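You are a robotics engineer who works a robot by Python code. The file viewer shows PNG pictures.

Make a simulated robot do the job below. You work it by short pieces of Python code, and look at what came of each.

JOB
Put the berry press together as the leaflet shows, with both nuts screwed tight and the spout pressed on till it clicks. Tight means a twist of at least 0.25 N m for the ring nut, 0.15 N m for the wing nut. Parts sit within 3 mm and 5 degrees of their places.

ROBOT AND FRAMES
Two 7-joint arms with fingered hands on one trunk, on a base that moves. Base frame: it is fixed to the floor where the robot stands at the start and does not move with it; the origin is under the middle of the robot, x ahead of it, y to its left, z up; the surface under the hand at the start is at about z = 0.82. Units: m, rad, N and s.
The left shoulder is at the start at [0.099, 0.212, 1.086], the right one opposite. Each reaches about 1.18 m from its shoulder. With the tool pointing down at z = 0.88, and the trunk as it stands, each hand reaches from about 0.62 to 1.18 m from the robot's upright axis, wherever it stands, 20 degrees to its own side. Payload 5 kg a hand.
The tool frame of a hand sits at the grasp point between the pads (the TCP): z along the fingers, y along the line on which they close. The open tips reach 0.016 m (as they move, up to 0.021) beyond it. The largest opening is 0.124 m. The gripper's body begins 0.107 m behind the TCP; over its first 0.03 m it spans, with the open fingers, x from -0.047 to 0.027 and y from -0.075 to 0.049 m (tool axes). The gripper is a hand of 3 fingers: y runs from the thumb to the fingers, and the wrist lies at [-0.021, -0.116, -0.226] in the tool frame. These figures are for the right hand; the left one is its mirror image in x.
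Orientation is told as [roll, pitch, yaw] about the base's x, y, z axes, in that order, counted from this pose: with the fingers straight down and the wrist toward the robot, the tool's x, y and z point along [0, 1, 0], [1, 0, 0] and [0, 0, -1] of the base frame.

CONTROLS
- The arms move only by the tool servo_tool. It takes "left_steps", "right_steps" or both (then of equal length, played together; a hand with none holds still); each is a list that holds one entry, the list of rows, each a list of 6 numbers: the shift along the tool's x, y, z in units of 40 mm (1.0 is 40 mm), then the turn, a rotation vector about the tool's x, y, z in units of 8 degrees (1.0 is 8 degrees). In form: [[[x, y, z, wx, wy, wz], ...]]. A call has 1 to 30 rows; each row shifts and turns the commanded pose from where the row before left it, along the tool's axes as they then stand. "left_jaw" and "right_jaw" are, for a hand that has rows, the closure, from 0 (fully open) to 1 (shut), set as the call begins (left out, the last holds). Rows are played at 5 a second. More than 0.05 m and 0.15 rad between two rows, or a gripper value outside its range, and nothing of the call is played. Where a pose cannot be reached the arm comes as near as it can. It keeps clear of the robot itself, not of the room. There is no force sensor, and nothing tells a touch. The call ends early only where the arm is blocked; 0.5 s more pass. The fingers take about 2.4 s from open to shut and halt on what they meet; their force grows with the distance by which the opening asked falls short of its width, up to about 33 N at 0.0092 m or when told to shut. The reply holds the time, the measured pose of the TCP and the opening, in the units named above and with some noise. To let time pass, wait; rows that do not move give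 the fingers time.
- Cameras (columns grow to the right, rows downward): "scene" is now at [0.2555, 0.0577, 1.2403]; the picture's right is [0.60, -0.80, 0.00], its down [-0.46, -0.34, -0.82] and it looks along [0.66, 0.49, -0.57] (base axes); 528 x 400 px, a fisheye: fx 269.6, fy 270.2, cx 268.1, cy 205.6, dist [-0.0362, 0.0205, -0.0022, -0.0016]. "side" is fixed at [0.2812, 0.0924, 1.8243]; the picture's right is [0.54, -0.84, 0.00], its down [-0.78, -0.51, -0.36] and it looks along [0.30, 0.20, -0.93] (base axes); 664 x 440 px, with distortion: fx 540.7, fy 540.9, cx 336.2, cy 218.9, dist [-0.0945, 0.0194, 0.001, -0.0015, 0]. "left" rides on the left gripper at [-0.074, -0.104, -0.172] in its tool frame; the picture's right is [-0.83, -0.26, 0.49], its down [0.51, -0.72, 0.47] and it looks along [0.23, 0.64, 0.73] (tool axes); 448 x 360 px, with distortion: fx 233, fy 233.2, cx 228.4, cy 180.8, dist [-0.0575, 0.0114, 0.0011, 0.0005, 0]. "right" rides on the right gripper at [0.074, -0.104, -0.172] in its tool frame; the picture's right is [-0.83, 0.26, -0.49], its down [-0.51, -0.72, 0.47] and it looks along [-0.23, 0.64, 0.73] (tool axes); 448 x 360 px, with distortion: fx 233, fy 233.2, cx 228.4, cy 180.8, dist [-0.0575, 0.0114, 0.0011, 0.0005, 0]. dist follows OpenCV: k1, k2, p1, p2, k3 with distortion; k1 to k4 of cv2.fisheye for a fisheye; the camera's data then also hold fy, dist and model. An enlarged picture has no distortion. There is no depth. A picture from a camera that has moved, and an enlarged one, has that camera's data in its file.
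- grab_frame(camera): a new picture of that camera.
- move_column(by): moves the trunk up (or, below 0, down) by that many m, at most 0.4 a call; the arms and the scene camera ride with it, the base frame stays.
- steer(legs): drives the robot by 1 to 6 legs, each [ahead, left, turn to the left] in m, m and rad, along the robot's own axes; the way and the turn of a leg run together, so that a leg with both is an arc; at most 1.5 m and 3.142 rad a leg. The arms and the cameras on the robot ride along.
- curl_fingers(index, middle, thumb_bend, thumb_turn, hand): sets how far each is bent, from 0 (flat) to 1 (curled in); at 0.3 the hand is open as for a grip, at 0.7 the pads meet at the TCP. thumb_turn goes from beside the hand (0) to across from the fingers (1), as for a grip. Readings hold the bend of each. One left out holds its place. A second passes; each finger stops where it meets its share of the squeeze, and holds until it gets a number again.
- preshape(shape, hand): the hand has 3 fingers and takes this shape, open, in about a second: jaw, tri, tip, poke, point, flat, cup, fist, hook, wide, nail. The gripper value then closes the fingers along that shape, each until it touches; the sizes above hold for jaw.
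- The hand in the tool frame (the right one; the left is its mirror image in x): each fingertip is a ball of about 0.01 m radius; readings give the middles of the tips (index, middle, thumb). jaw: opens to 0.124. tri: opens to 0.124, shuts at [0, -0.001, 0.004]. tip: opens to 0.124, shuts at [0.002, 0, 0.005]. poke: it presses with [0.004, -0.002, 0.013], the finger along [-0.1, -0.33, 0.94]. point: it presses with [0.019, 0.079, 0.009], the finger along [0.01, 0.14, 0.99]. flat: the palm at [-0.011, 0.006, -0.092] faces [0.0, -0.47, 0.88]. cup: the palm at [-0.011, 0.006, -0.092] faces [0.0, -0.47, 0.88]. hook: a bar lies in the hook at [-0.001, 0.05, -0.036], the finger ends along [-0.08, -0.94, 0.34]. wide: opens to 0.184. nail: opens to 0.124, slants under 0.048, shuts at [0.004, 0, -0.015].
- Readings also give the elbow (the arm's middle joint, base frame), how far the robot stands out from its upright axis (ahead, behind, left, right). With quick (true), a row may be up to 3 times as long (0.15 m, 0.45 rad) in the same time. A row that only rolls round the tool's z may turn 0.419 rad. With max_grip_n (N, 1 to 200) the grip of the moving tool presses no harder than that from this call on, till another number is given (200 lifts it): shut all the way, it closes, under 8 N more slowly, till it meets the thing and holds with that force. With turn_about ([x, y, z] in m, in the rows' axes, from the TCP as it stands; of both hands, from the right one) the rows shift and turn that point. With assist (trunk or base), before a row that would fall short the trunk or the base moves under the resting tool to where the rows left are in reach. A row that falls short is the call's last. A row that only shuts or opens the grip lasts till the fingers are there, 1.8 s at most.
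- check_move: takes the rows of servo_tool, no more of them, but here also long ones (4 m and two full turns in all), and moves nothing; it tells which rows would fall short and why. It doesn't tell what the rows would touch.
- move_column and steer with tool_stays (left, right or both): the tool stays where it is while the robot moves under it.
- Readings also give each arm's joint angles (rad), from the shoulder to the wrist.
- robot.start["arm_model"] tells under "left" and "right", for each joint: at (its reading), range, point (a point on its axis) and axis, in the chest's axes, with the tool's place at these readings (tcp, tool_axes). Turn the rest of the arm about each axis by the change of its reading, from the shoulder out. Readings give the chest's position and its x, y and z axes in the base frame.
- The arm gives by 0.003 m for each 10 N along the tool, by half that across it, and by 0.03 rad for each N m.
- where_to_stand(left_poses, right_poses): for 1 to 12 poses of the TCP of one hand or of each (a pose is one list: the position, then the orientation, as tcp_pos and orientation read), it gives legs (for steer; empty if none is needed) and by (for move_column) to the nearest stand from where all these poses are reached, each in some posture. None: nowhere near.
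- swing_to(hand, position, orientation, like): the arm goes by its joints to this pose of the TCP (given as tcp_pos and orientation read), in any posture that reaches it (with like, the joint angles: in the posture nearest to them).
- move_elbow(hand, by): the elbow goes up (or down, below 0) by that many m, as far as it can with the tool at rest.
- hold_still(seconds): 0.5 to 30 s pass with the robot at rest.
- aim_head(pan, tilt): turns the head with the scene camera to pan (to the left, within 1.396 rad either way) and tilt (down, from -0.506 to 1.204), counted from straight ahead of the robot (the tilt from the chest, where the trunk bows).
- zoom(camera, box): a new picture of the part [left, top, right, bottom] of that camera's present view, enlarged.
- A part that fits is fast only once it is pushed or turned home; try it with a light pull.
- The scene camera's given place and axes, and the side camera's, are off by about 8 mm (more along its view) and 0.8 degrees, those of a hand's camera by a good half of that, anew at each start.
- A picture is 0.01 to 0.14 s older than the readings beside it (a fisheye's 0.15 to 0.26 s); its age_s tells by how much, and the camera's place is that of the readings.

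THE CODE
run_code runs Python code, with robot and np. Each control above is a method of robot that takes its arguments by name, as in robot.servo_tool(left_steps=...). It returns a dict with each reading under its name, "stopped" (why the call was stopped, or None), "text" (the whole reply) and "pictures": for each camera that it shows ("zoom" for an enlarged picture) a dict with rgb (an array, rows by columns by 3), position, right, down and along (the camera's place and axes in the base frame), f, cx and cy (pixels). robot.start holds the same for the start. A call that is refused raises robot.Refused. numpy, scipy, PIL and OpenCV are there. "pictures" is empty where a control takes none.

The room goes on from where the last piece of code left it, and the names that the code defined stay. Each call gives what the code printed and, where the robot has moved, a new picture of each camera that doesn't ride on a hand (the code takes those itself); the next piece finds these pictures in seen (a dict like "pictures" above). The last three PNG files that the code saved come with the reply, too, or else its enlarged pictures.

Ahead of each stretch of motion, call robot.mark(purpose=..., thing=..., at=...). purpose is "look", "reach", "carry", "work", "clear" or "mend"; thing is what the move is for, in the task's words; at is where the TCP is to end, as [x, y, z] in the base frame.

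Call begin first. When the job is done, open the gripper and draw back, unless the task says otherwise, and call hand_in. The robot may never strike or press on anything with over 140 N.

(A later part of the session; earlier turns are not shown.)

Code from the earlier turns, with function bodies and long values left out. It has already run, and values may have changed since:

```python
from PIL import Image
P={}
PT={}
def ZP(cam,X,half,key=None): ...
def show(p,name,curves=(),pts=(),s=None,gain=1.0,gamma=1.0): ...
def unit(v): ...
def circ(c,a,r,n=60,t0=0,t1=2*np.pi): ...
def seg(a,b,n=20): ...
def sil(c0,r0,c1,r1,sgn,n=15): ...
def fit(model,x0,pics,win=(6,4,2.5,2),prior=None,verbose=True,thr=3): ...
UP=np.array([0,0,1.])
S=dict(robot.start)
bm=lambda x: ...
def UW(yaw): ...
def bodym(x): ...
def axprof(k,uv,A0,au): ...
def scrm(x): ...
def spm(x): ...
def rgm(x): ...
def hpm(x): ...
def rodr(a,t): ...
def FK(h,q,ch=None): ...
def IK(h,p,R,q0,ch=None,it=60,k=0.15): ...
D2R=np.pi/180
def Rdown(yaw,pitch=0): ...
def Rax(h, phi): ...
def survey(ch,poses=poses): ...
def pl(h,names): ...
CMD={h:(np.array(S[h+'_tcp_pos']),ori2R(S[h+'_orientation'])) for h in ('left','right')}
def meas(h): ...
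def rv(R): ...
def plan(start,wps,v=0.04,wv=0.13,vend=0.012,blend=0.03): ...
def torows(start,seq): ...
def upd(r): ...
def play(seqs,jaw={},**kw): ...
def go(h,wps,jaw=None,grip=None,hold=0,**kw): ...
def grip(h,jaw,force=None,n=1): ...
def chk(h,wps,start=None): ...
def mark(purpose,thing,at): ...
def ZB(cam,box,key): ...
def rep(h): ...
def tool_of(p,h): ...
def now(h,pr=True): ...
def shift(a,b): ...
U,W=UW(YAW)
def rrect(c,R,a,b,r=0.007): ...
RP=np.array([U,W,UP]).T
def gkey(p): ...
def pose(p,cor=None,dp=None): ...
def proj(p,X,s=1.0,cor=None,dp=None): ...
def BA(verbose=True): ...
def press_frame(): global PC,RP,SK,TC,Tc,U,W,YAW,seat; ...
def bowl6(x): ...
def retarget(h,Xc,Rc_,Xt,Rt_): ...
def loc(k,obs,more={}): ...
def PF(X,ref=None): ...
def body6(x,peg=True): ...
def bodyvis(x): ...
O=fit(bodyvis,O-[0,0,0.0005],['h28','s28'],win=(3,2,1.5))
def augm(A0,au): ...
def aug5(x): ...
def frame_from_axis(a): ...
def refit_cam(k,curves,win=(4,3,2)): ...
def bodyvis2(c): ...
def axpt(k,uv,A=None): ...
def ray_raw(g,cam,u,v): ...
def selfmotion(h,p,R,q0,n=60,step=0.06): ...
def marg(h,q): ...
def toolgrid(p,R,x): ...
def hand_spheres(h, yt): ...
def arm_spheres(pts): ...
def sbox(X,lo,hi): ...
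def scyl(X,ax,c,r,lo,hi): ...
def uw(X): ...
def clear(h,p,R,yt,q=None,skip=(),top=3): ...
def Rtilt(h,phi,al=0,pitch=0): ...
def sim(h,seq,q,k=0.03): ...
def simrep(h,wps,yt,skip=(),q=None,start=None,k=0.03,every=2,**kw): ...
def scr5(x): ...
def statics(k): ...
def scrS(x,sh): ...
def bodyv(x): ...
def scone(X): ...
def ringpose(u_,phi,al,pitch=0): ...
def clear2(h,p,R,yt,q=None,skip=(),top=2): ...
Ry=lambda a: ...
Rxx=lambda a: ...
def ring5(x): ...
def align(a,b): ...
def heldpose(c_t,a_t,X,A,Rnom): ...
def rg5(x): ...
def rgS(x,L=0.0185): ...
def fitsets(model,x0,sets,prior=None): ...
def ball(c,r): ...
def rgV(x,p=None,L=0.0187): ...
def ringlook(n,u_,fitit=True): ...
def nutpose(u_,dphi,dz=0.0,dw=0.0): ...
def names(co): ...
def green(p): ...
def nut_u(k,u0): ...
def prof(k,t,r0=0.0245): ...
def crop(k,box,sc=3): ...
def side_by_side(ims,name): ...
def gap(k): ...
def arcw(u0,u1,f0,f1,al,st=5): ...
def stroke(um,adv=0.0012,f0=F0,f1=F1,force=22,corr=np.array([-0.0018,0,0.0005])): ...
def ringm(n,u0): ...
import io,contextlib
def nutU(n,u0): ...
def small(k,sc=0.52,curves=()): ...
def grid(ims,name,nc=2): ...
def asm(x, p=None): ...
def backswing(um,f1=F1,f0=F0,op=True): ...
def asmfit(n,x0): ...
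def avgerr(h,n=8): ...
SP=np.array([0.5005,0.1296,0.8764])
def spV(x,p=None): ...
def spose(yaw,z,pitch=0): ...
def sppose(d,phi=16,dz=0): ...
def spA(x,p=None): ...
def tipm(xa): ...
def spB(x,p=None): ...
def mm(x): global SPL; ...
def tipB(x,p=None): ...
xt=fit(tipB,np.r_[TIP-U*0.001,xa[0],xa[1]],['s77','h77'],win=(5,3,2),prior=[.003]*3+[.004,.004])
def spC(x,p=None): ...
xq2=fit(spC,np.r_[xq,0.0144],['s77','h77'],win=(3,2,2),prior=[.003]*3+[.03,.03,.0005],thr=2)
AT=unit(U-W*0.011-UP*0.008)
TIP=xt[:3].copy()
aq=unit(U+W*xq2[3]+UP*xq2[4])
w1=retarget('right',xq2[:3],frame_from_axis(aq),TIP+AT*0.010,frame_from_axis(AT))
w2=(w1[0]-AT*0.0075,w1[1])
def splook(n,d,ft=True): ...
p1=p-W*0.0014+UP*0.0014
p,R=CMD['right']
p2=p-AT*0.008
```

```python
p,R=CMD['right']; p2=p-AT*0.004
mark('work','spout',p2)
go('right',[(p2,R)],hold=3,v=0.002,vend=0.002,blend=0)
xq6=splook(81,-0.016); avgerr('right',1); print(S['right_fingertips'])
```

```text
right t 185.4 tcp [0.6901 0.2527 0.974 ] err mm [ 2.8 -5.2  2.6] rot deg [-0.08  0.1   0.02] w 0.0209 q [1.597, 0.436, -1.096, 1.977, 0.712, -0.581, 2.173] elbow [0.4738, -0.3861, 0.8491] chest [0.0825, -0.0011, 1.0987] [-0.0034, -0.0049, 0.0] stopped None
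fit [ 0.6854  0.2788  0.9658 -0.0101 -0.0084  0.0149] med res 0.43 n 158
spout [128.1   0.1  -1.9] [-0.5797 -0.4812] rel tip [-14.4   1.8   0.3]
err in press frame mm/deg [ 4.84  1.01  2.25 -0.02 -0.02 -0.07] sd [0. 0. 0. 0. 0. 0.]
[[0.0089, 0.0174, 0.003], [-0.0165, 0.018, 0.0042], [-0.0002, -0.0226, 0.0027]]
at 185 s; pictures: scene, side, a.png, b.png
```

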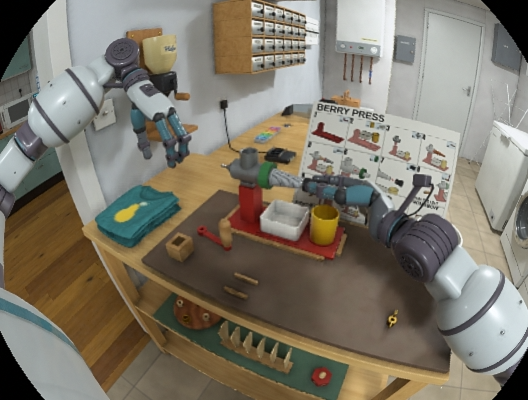

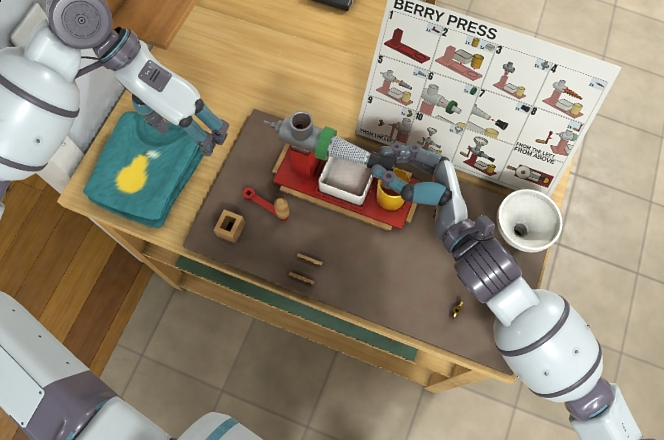

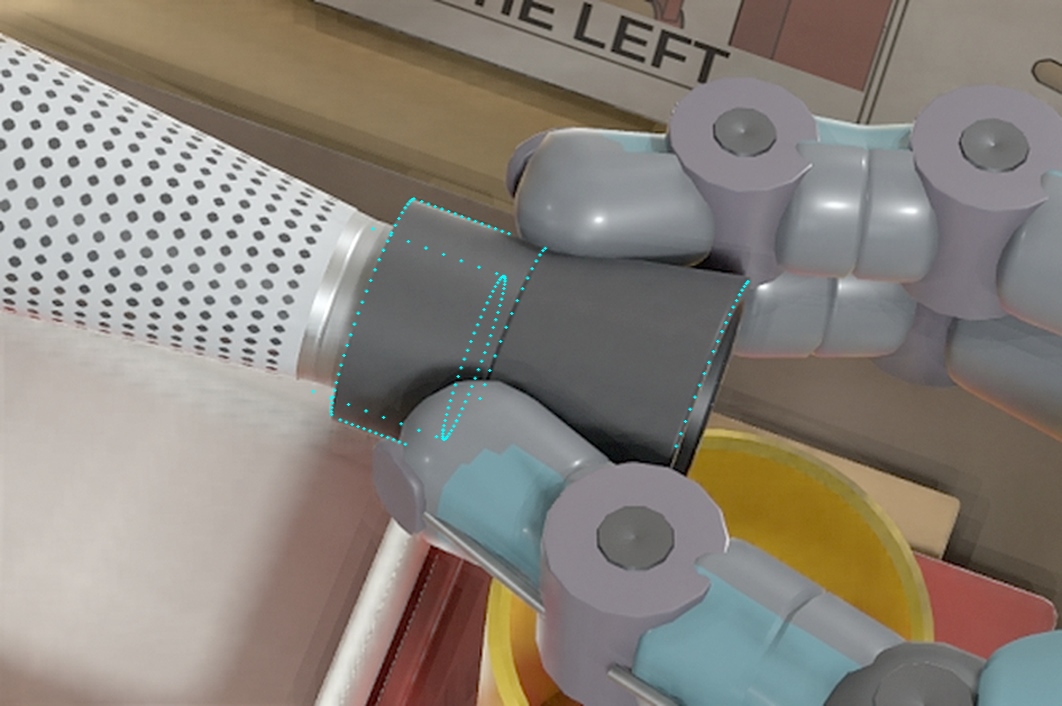

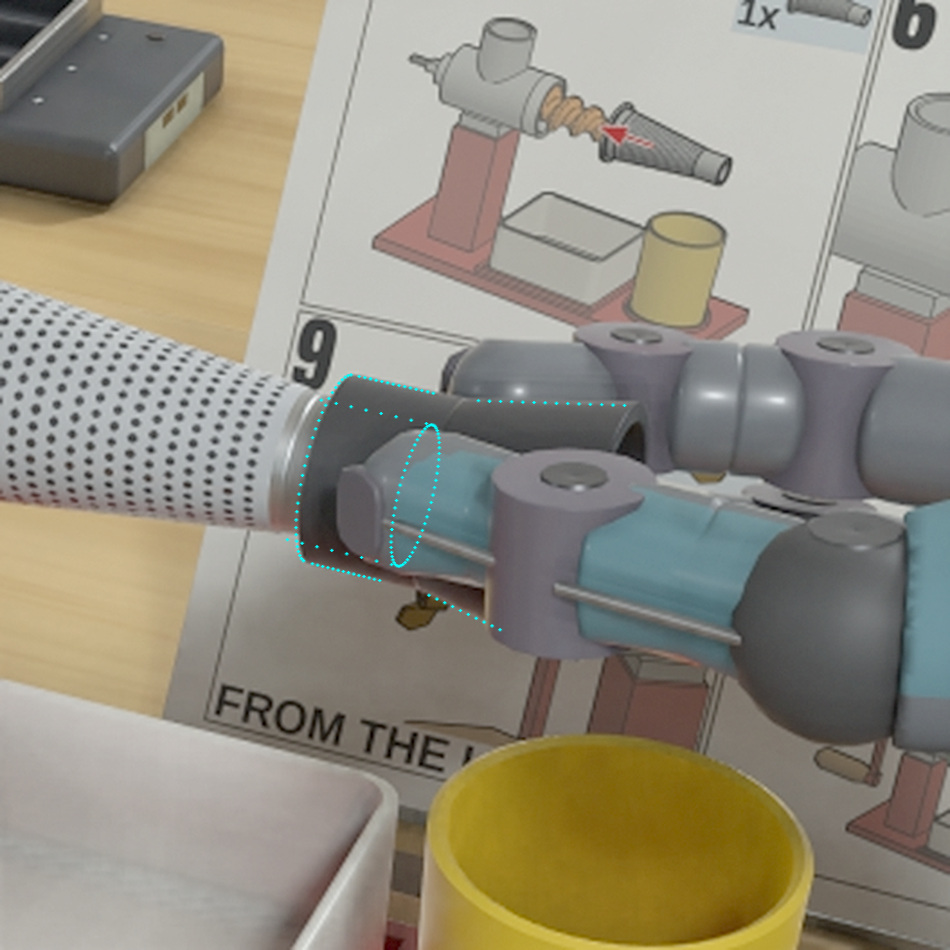

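```python
print([k for k in P.keys()])
side_by_side([crop('s73',(400,220,680,480),2.2),crop('h73',(340,340,620,540),2.2)],'tmp.png')
im=np.asarray(Image.open('tmp.png')).astype(float)/255; Image.fromarray((np.clip(im*2.2,0,1)**0.6*255).astype(np.uint8)).save('a.png')
ZB('side',[490,150,570,203],'l82'); show('l82','b.png')
```

```text
['s1', 's2', 's3', 'h1', 'h2', 'h3', 'left0', 'right0', 'l1', 'l2', 'r1', 'hl', 'sl', 'hr', 's4', 'h4', 'r2', 's5', 'h5', 's6', 'h6', 's7', 'h7', 'l7', 's8', 'h8', 's9', 'h9', 's10', 'h10', 'h11', 's11', 'h12', 'r3', 'r4', 'h13', 's13', 'h14', 'r5', 'h15', 's15', 'r6', 'h16', 's16', 'r7', 'h17', 'tmp', 'r8', 's18', 'h18', 's19', 's20', 'h20', 'r20', 'h21', 'r21', 'l22', 'l23', 'h22', 'h24', 'l24', 's24', 'h25', 'r25', 'l25', 's25', 'h26', 'r26', 'h27', 'r27', 'h28', 'r28', 's28', 'l28', 'r29', 'r30', 'r31', 'h32', 's32', 'r32', 'h33', 's33', 'r33', 'h34', 's34', 'r34', 'h35', 'r35', 'r36', 'h37', 's37', 's38', 'r38', 'r39', 'r40', 'h41', 's41', 'r41', 's42', 'h42', 's43', 'h43', 's44', 'h44', 's45', 'h45', 's46', 'h46', 's47', 's48', 'h48', 'r48', 'r49', 'h49', 'h50', 's50', 'r50', 'r51', 'h51', 's52', 'h52', 'r52', 'h53', 's53', 's54', 'h54', 's55', 'h55', 'r56', 'h56', 's57', 'h57', 'r57', 's58', 'h58', 'hw', 's59', 'h59', 's60', 'h60', 's61', 'h61', 's62', 'h62', 's63', 'h63', 's64', 'h64', 's65', 'h65', 's66', 'h66', 's67', 'h67', 's68', 'h68', 'r68', 's69', 'h69', 's70', 'h70', 's71', 'h71', 's72', 'h72', 's73', 'h73', 's74', 'h74', 'r74', 's75', 'h75', 'r76', 's77', 'h77', 'h77b', 'r77', 's78', 'h78', 'h78b', 's79', 'h79', 'h79b', 's80', 'h80', 'h80b', 's81', 'h81', 'h81b']
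at 185 s; pictures: tmp.png, a.png, b.png
```

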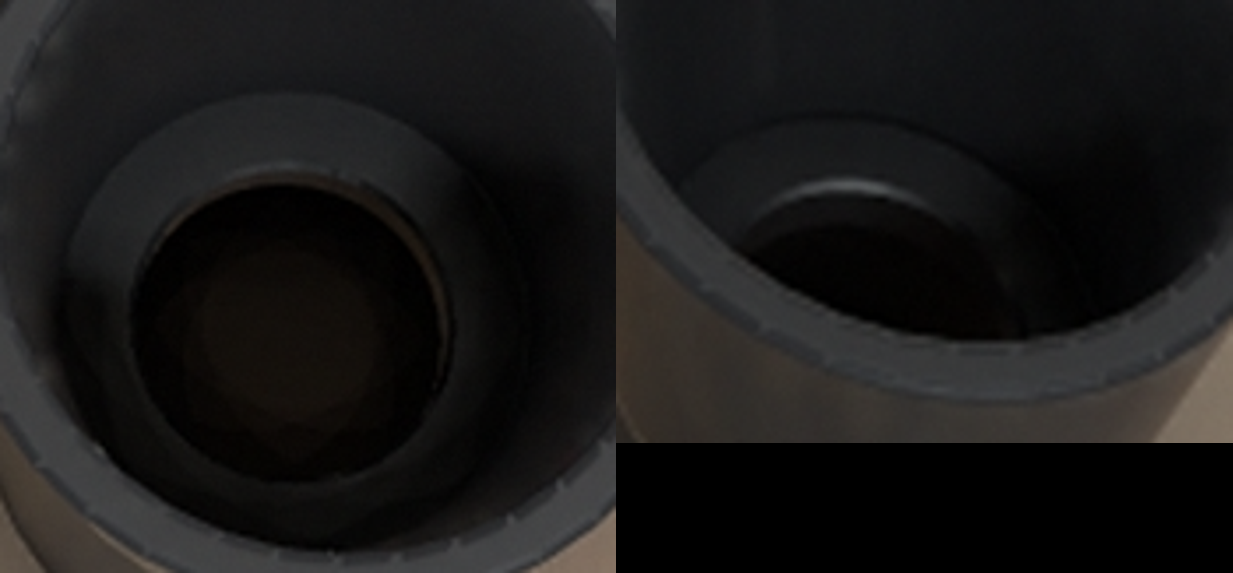

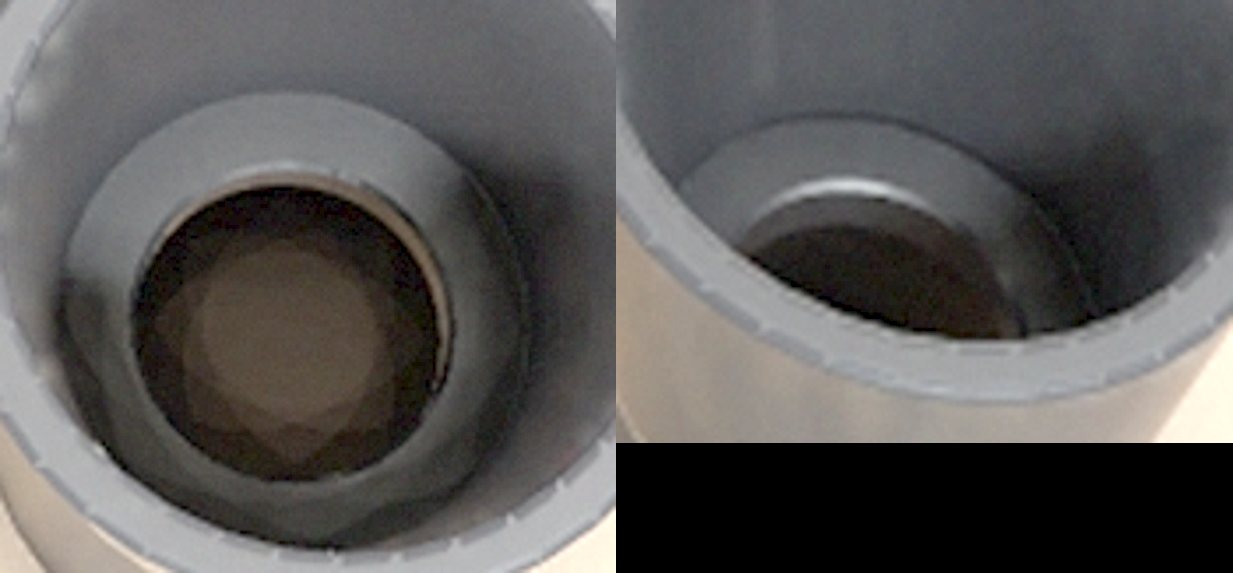

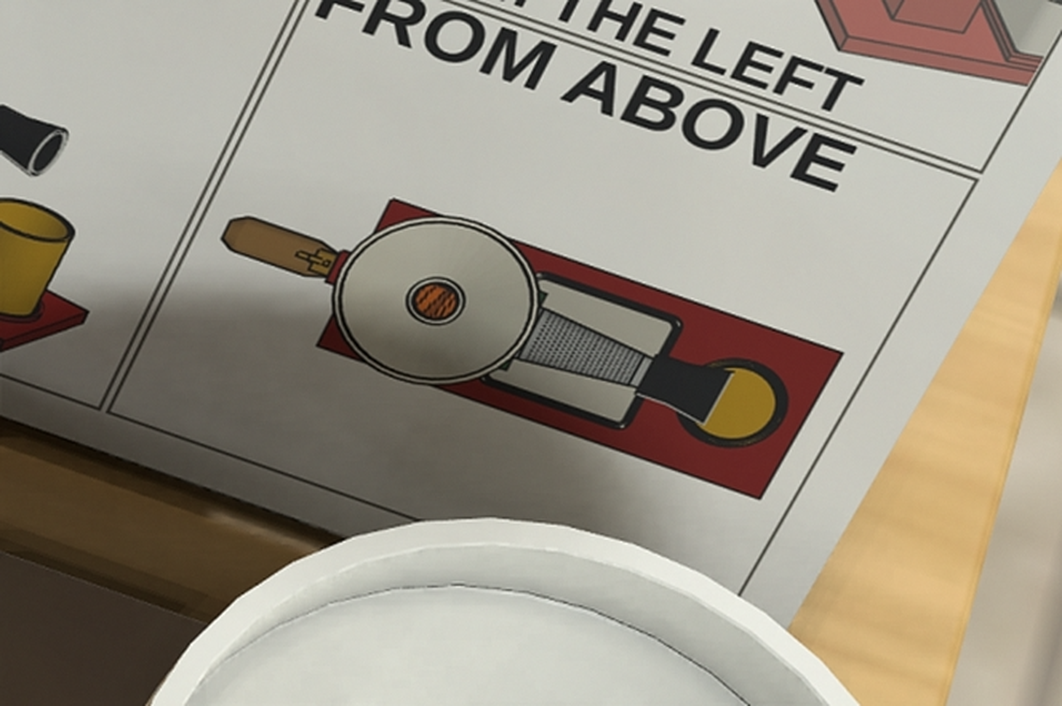

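```python
ZB('side',[528,172,552,188],'l83'); show('l83','a.png',gamma=0.8)
def cv(px,o,sc=2.2): return [(o[0]+x/sc,o[1]+y/sc) for x,y in px]
S_out=cv([(290,92),(170,125),(90,210),(66,300),(400,120),(490,195),(528,300)],(400,220))
S_top=cv([(290,165),(190,200),(135,300),(160,420),(290,488),(420,430),(452,320),(400,200)],(400,220))
S_bot=cv([(290,186),(200,213),(380,220),(432,300)],(400,220))
H_out=cv([(840-616,117),(730-616,147),(950-616,142),(1040-616,205),(1092-616,295)],(340,340))
H_top=cv([(845-616,180),(770-616,207),(930-616,208),(1000-616,270),(1022-616,325)],(340,340))
H_bot=cv([(845-616,226),(770-616,246),(930-616,252),(990-616,315)],(340,340))
def mi(x):
    c=np.r_[x[:2],0]; return [circ(c+UP*x[2],UP,x[3],90),circ(c+UP*x[4],UP,x[5],90),circ(c+UP*x[6],UP,x[5]-0.0003,90),circ(c+UP*x[7],UP,x[8],90)]
top_s=[(550,141),(420,196),(371,320),(420,440),(550,497),(680,445),(733,320),(680,195)]; top_h=[(450,204),(340,245),(303,340),(350,450),(520,521),(630,470),(659,380),(590,260)]
xi=fitsets(mi,[SP[0],SP[1],0.85,0.012,0.85,0.008,0.847,SP[2],0.02],[('s73',0,S_out),('s73',1,S_top),('s73',2,S_bot),('h73',0,H_out),('h73',1,H_top),('h73',2,H_bot),('s73',3,top_s),('h73',3,top_h)])
print('below top:',(xi[7]-xi[[2,4,6]])*1000)
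```

```text
fit [0.5013 0.1294 0.8494 0.0121 0.8487 0.0084 0.845  0.875  0.02  ] res [-0.1  0.5  0.5 -0.3 -0.8  0.3 -1.  -0.1  0.7  0.6  3.1  0.7 -1.5 -3.4  1.4 -0.2 -0.2 -1.7 -4.  -1.5 -4.2  0.6  3.3  3.8  1.  -3.6 -0.3  1.2  1.3  0.3 -2.6
  1.8  1.4  1.   0.5  2.1  2.  -2.5 -5.6 -1.5  1.2  0.3 -0.5 -2.  -0.8  0.3  1.3  2.4 -2. ]
below top: [25.6564 26.3661 30.0729]
at 185 s; pictures: a.png
```

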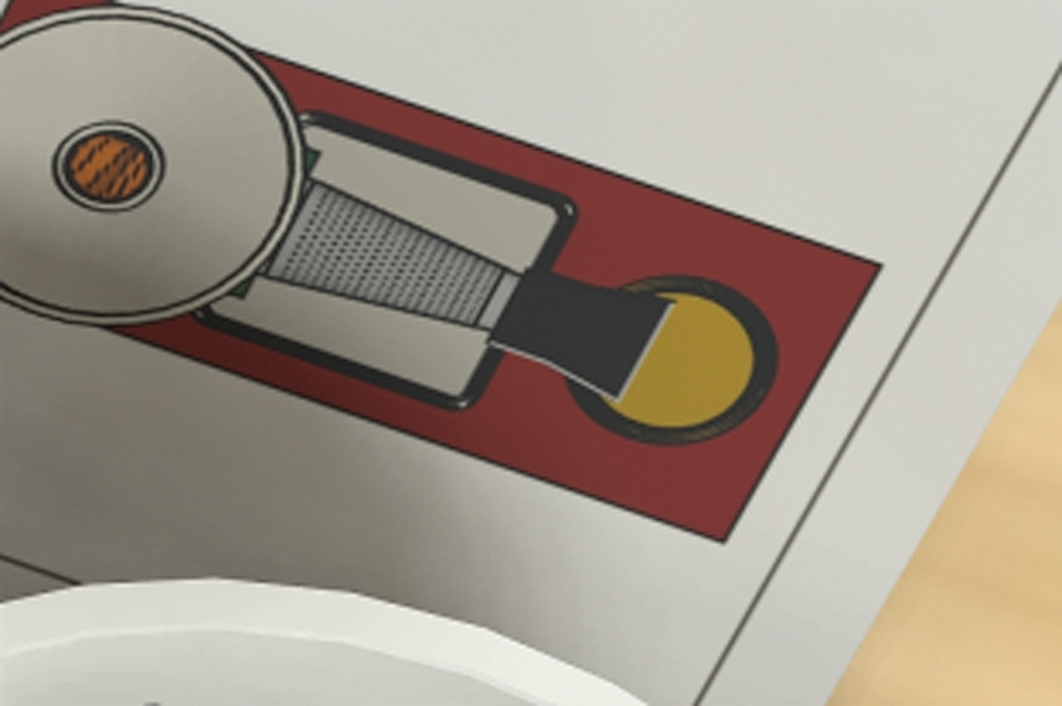

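```python
p,R=CMD['right']; p2=p+AT*0.0085
mark('work','spout',p2)
go('right',[(p2,R)],hold=3,v=0.004,vend=0.003,blend=0)
xq7=splook(84,-0.014); avgerr('right',1); print(S['right_fingertips'])
```

```text
right t 186.7 tcp [0.687  0.2512 0.9732] err mm [-1.8  1.7  1.8] rot deg [-0.21 -0.09  0.18] w 0.0201 q [1.593, 0.443, -1.093, 1.984, 0.717, -0.583, 2.169] elbow [0.4748, -0.3896, 0.8476] chest [0.0829, 0.0012, 1.099] [-0.0034, -0.0049, 0.0] stopped None
fit [ 0.6838  0.2778  0.965  -0.0229  0.002   0.0149] med res 0.41 n 171
spout [128.8  -1.7  -2.7] [-1.311   0.1168] rel tip [-13.7  -0.1  -0.5]
err in press frame mm/deg [-1.39 -0.05  1.91 -0.03 -0.19 -0.02] sd [0. 0. 0. 0. 0. 0.]
[[0.0089, 0.0174, 0.003], [-0.0165, 0.018, 0.0042], [-0.0002, -0.0226, 0.0027]]
at 187 s; pictures: scene, side, a.png, b.png
```

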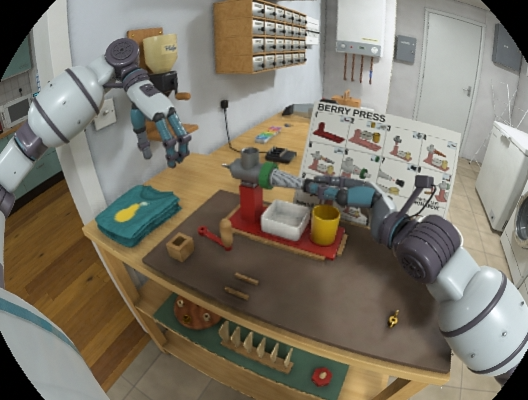

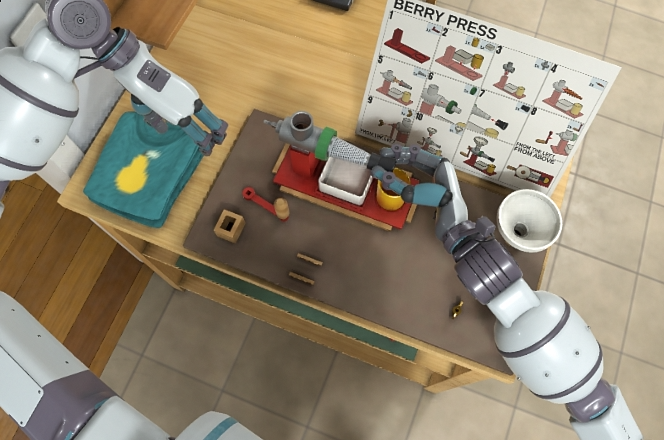

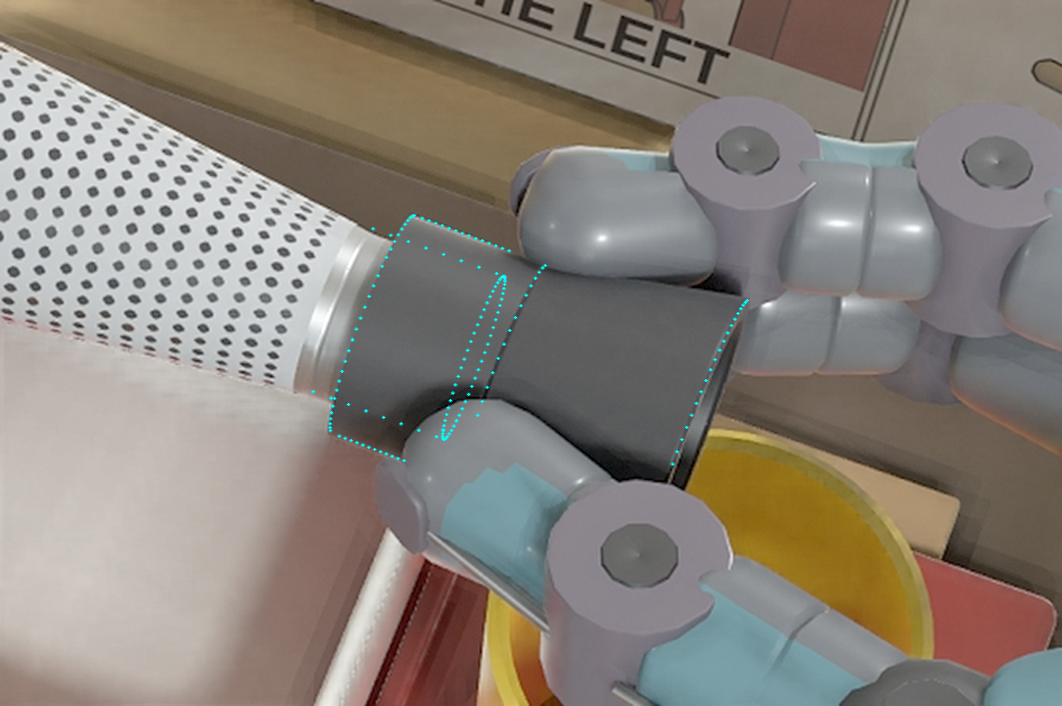

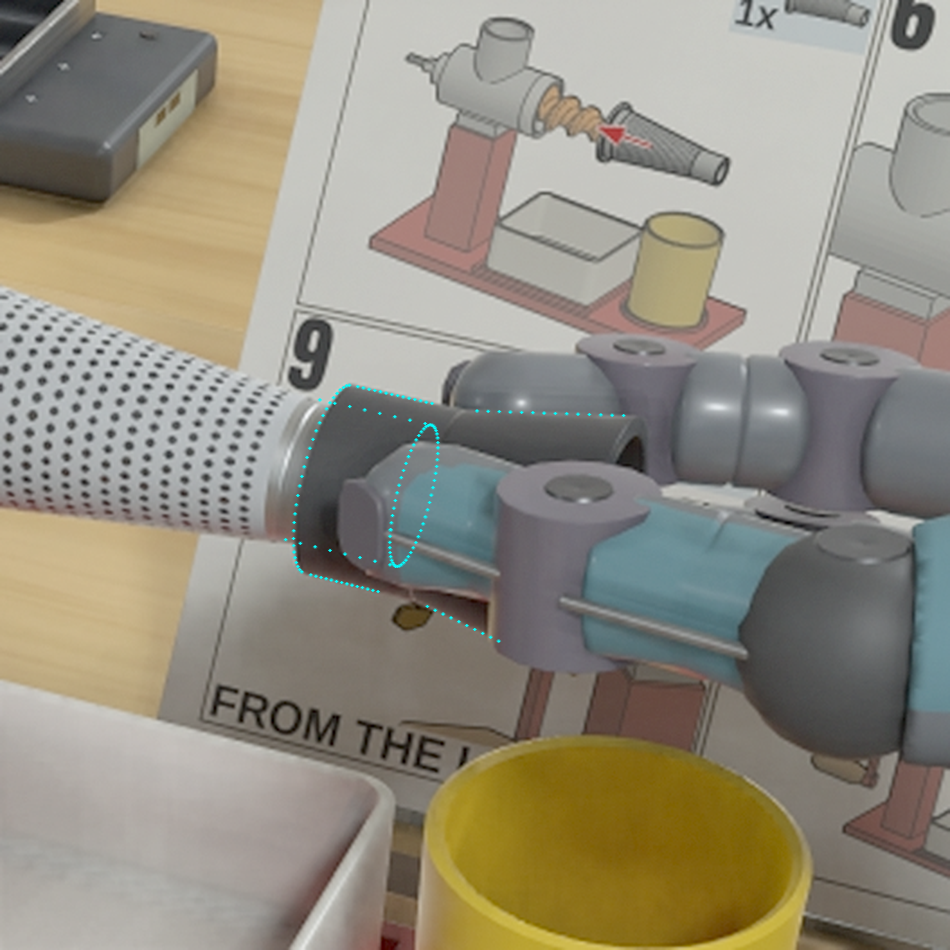

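```python
CH=PT['crankhole']; KT=PT['knobtop']; print(CH,KT)
ZP('side',(CH+KT)/2,0.055,'s85'); ZP('scene',(CH+KT)/2,0.07,'h85')
show('s85','a.png',[],[CH,KT]); show('h85','b.png',[],[CH,KT])
ZP('side',O-U*0.062,0.022,'s86'); ZP('scene',O-U*0.062,0.025,'h86')
grid([small('s86',0.7),small('h86',0.55)],'c.png')
```

```text
[0.5499 0.4685 0.8448] [0.5477 0.3829 0.9106]
at 187 s; pictures: b.png, tmp.png, c.png
```

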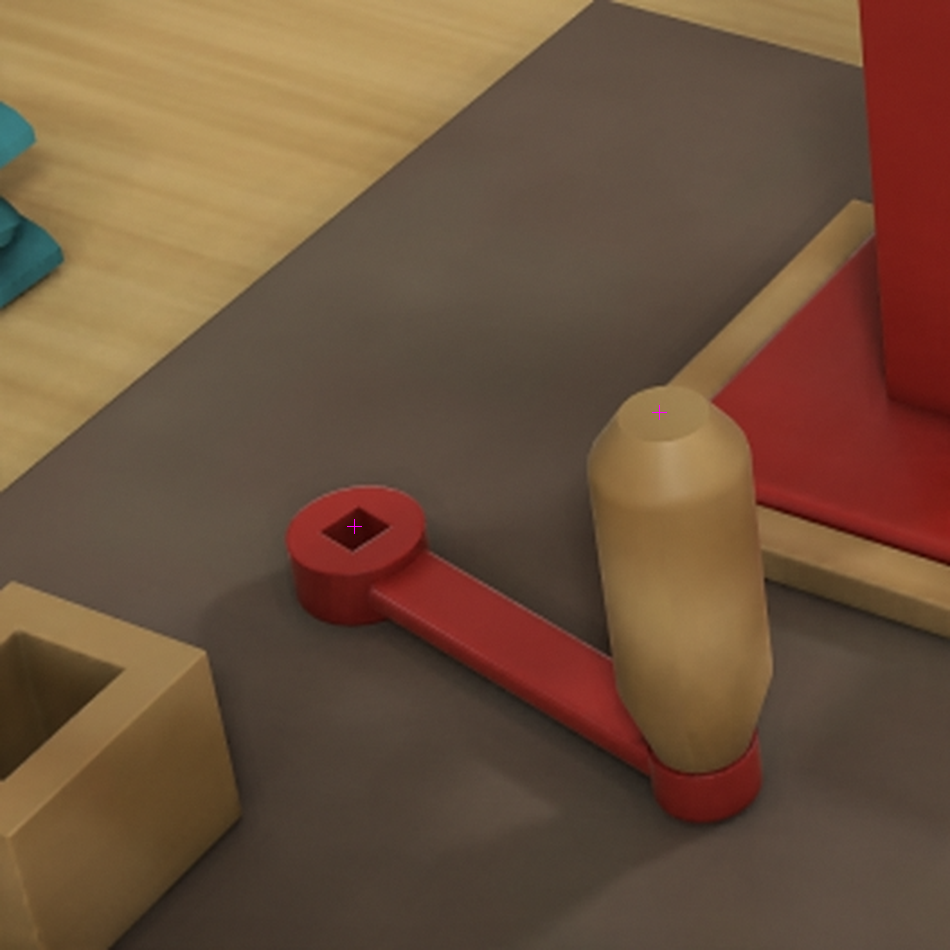

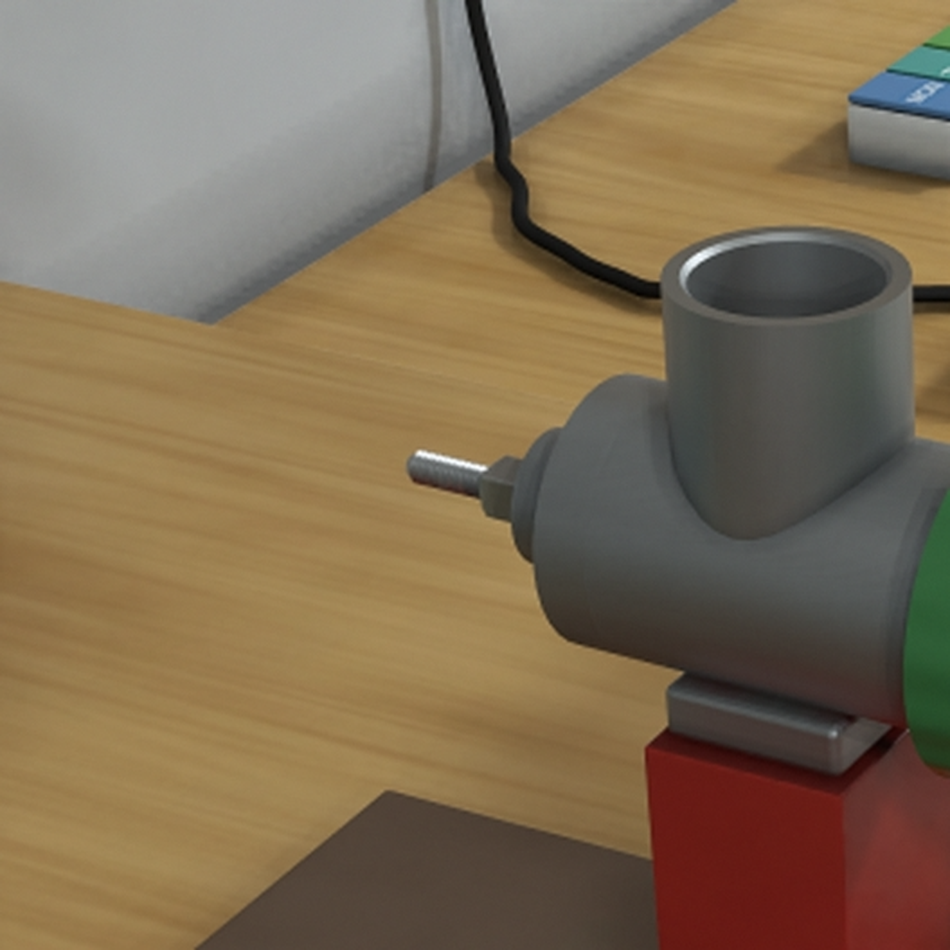

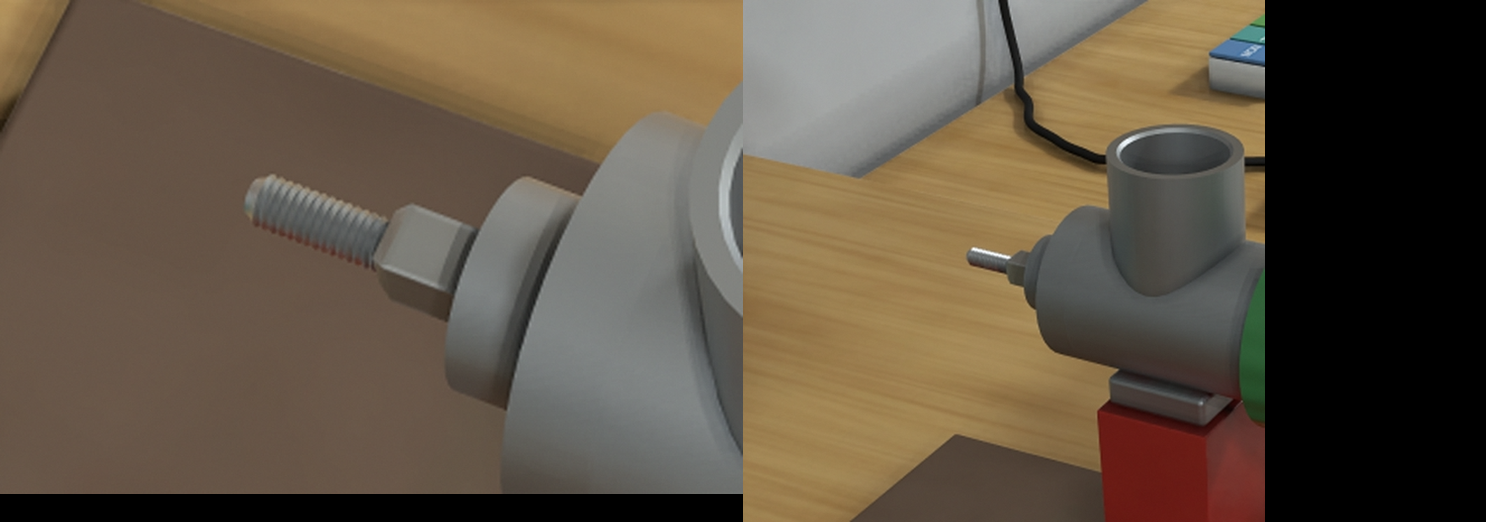

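```python
def shaftm(x,p=None):
    # x: tip xyz, dW, dz of axis, roll, u of square front (from tip), u of square back, half width
    a=unit(U+W*x[3]+UP*x[4]); c=lambda s:x[:3]+a*s; e1=unit(np.cross(UP,a)); e2=np.cross(a,e1)
    f1=np.cos(x[5])*e1+np.sin(x[5])*e2; f2=np.cross(a,f1); h=x[8]
    K=[h*(f1*i+f2*j) for i,j in((1,1),(-1,1),(-1,-1),(1,-1))]
    return [seg(c(x[6]+0.001)+k,c(x[7])+k,8) for k in K]+[sil(c(0.002),0.003,c(x[6]),0.003,g,8) for g in(1,-1)]+[circ(c(0),a,0.0022,12)]
xsq=np.r_[O-U*0.0775+W*0.001,-0.011,-0.005,0,0.0158,0.027,0.004]
im=crop('s86',(320,200,780,560),2.4); im.save('a.png')
show('s86','b.png',shaftm(xsq)); show('h86','t.png',shaftm(xsq)); 
im=Image.open('t.png').crop((380,400,600,570)).resize((1100,850),Image.BICUBIC); im.save('c.png')
```

```text
at 187 s; pictures: b.png, t.png, c.png
```

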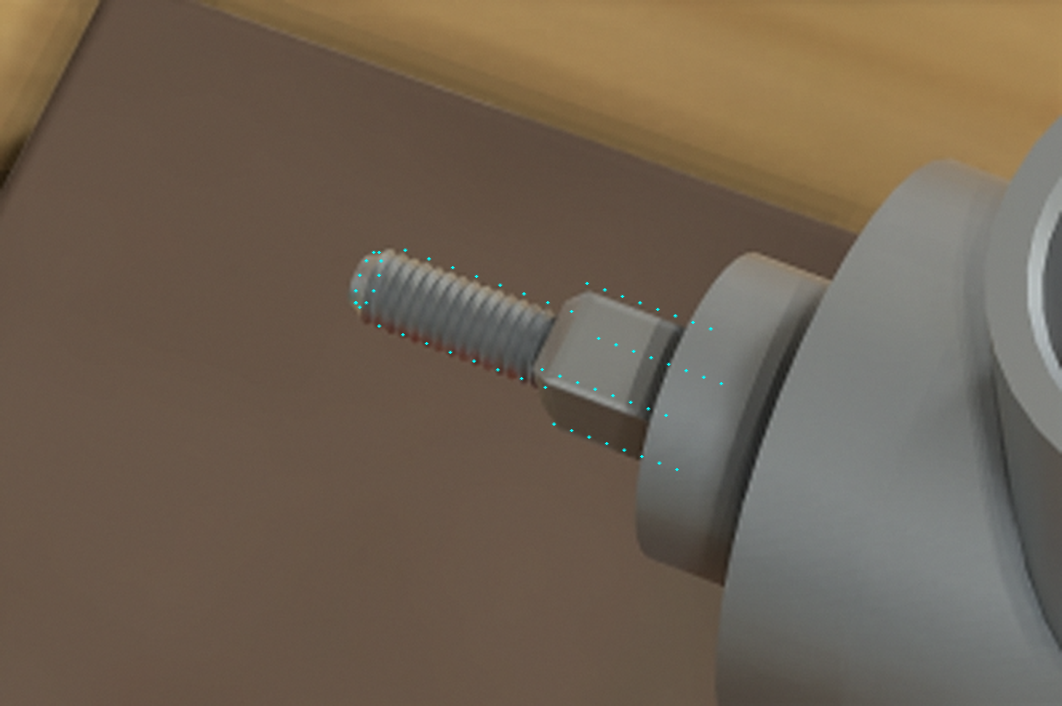

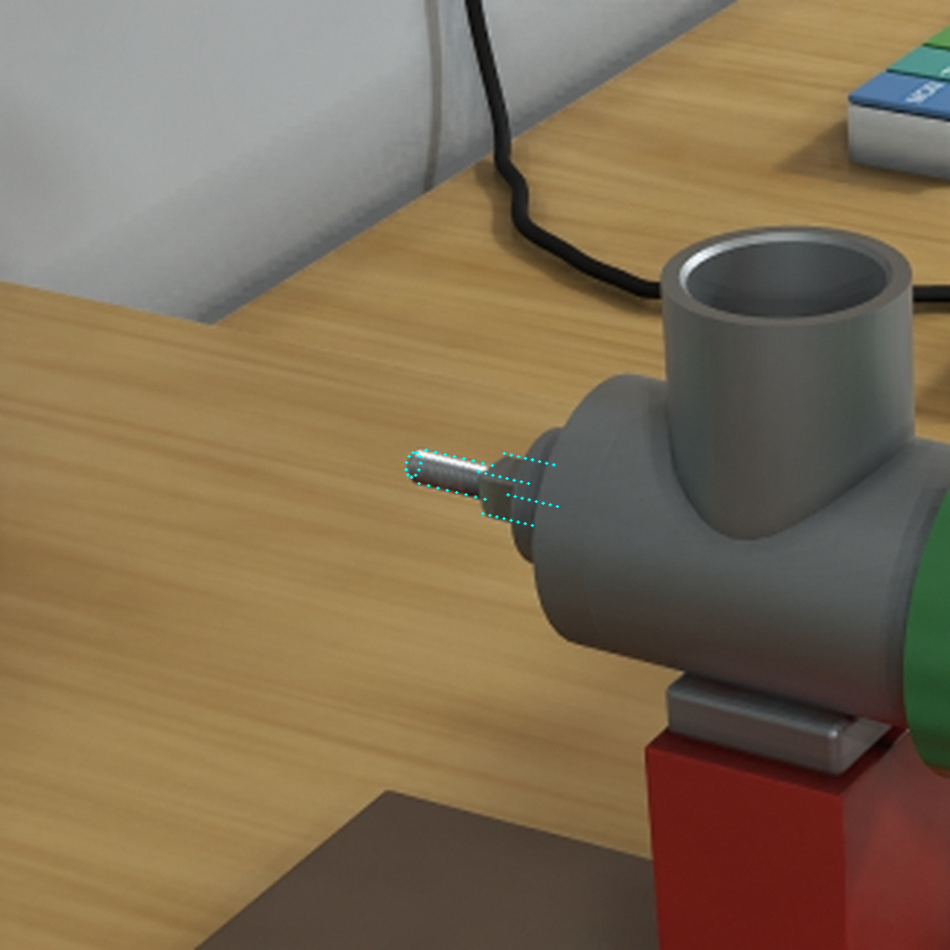

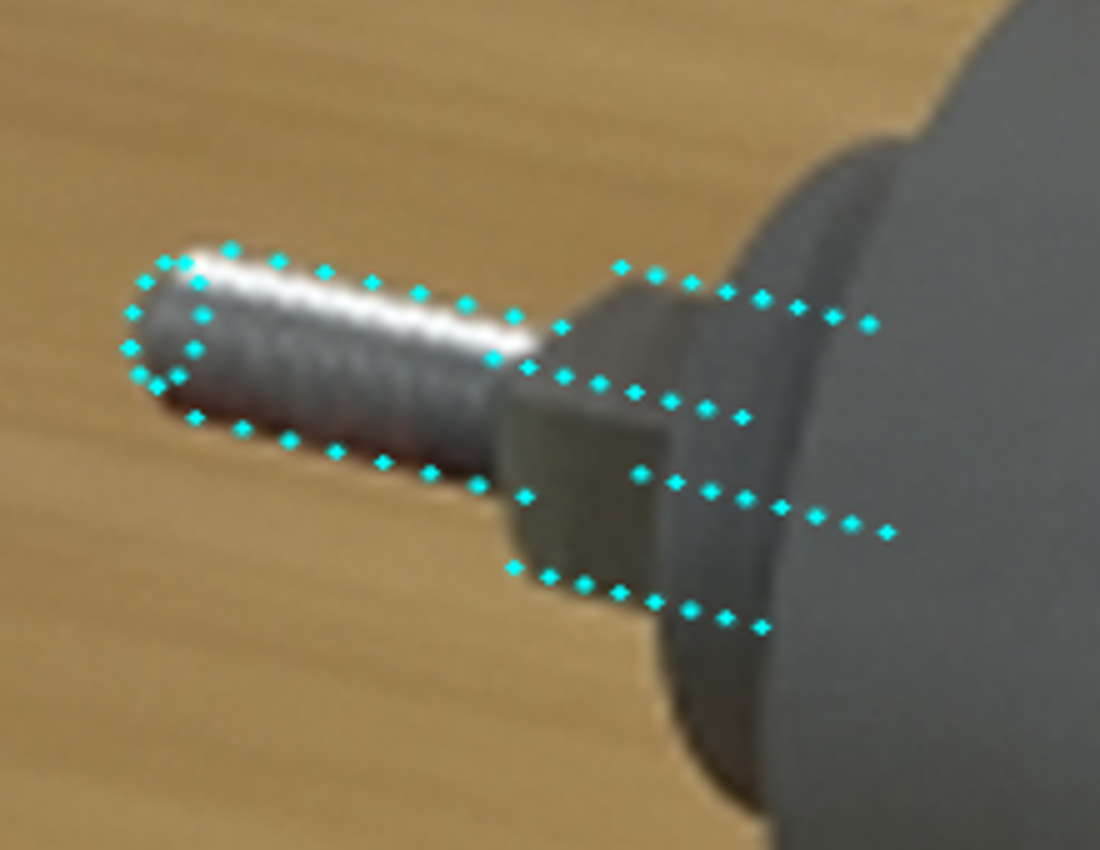

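```python
c5=lambda L:[(380+x/5,400+y/5) for x,y in L]
xsq=fitsets(shaftm,xsq,[('s86',0,[(590,292),(660,318)]),('s86',1,[(548,378),(630,412)]),('s86',2,[(556,424),(638,458)]),('s86',[4,5],[(400,253),(470,282),(545,313),(380,327),(450,354),(530,384)]),('s86',6,[(350,290),(358,264)]),
 ('h86',0,c5([(630,282),(720,300)])),('h86',1,c5([(515,395),(665,425)])),('h86',2,c5([(540,590),(655,615)])),('h86',[4,5],c5([(230,253),(380,291),(520,328),(200,420),(350,456),(490,490)]))],prior=[.003,.003,.003,.005,.005,.5,.0001,.0001,.0005])
print(PF(xsq[:3]),xsq[3:6]/D2R,xsq[6:])
def crankm(x,p=None):
    # x: hub top centre xyz, direction of arm (hub->knob), arm length, knob top height above hub top
    h=np.array(x[:3]); d=np.array([np.cos(x[3]),np.sin(x[3]),0]); e=np.cross(UP,d); k=h+d*x[4]; s=0.0043
    sq=np.concatenate([seg(h+s*(d*a+e*b),h+s*(d*c+e*f),6) for (a,b),(c,f) in zip([(1,1),(-1,1),(-1,-1),(1,-1)],[(-1,1),(-1,-1),(1,-1),(1,1)])])
    return [circ(h,UP,x[6],50),sq,circ(k+UP*x[5],UP,0.0068,30)]+[sil(k+UP*0.015,0.012,k+UP*(x[5]-0.01),0.012,g,10) for g in(1,-1)]+[seg(h+d*0.013+e*g*x[7]-UP*x[8],h+d*0.06+e*g*x[7]-UP*x[8],12) for g in(1,-1)]
xk=np.r_[CH,-91.5*D2R,0.086,0.066,0.011,0.007,0.003]
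refit_cam('h86',statics(0)[5:])
xk=fit(crankm,xk,['s85','h85'],win=(5,3,2,2),prior=[.003]*3+[.05,.003,.003,.001,.001,.002]); print(xk[:3],xk[3]/D2R,xk[4:])
show('s85','a.png',crankm(xk)); show('h85','b.png',crankm(xk)); show('s86','c.png',shaftm(xsq))
```

```text
fit [ 0.6475  0.4814  0.9675 -0.0148 -0.0115  0.0669  0.0158  0.027   0.0039] res [ 0.1 -0.2 -2.3  0.6 -1.6  1.3  1.9  4.4  7.  -2.  -1.4 -1.6 -0.5  0.5  0.5 -0.2  1.7  0.4  1.3  0.6 -0.6 -0.3  0.3 -1.1 -1.3 -1.4 -0.1  0.2 -0.1 -0.8 -1.3
  0.1  0.  -0.  -0.1]
[-78.    0.9  -0.2] [-0.848  -0.6568  3.8332] [0.0158 0.027  0.0039]
cam h86 [ 0.3  0.1  0.  -0.1  0.1 -0. ]
fit [ 0.5499  0.4689  0.8437 -1.5904  0.0861  0.0664  0.012   0.0068  0.0036] med res 0.46 n 280
[0.5499 0.4689 0.8437] -91.12246089484526 [0.0861 0.0664 0.012  0.0068 0.0036]
at 187 s; pictures: a.png, b.png, c.png
```

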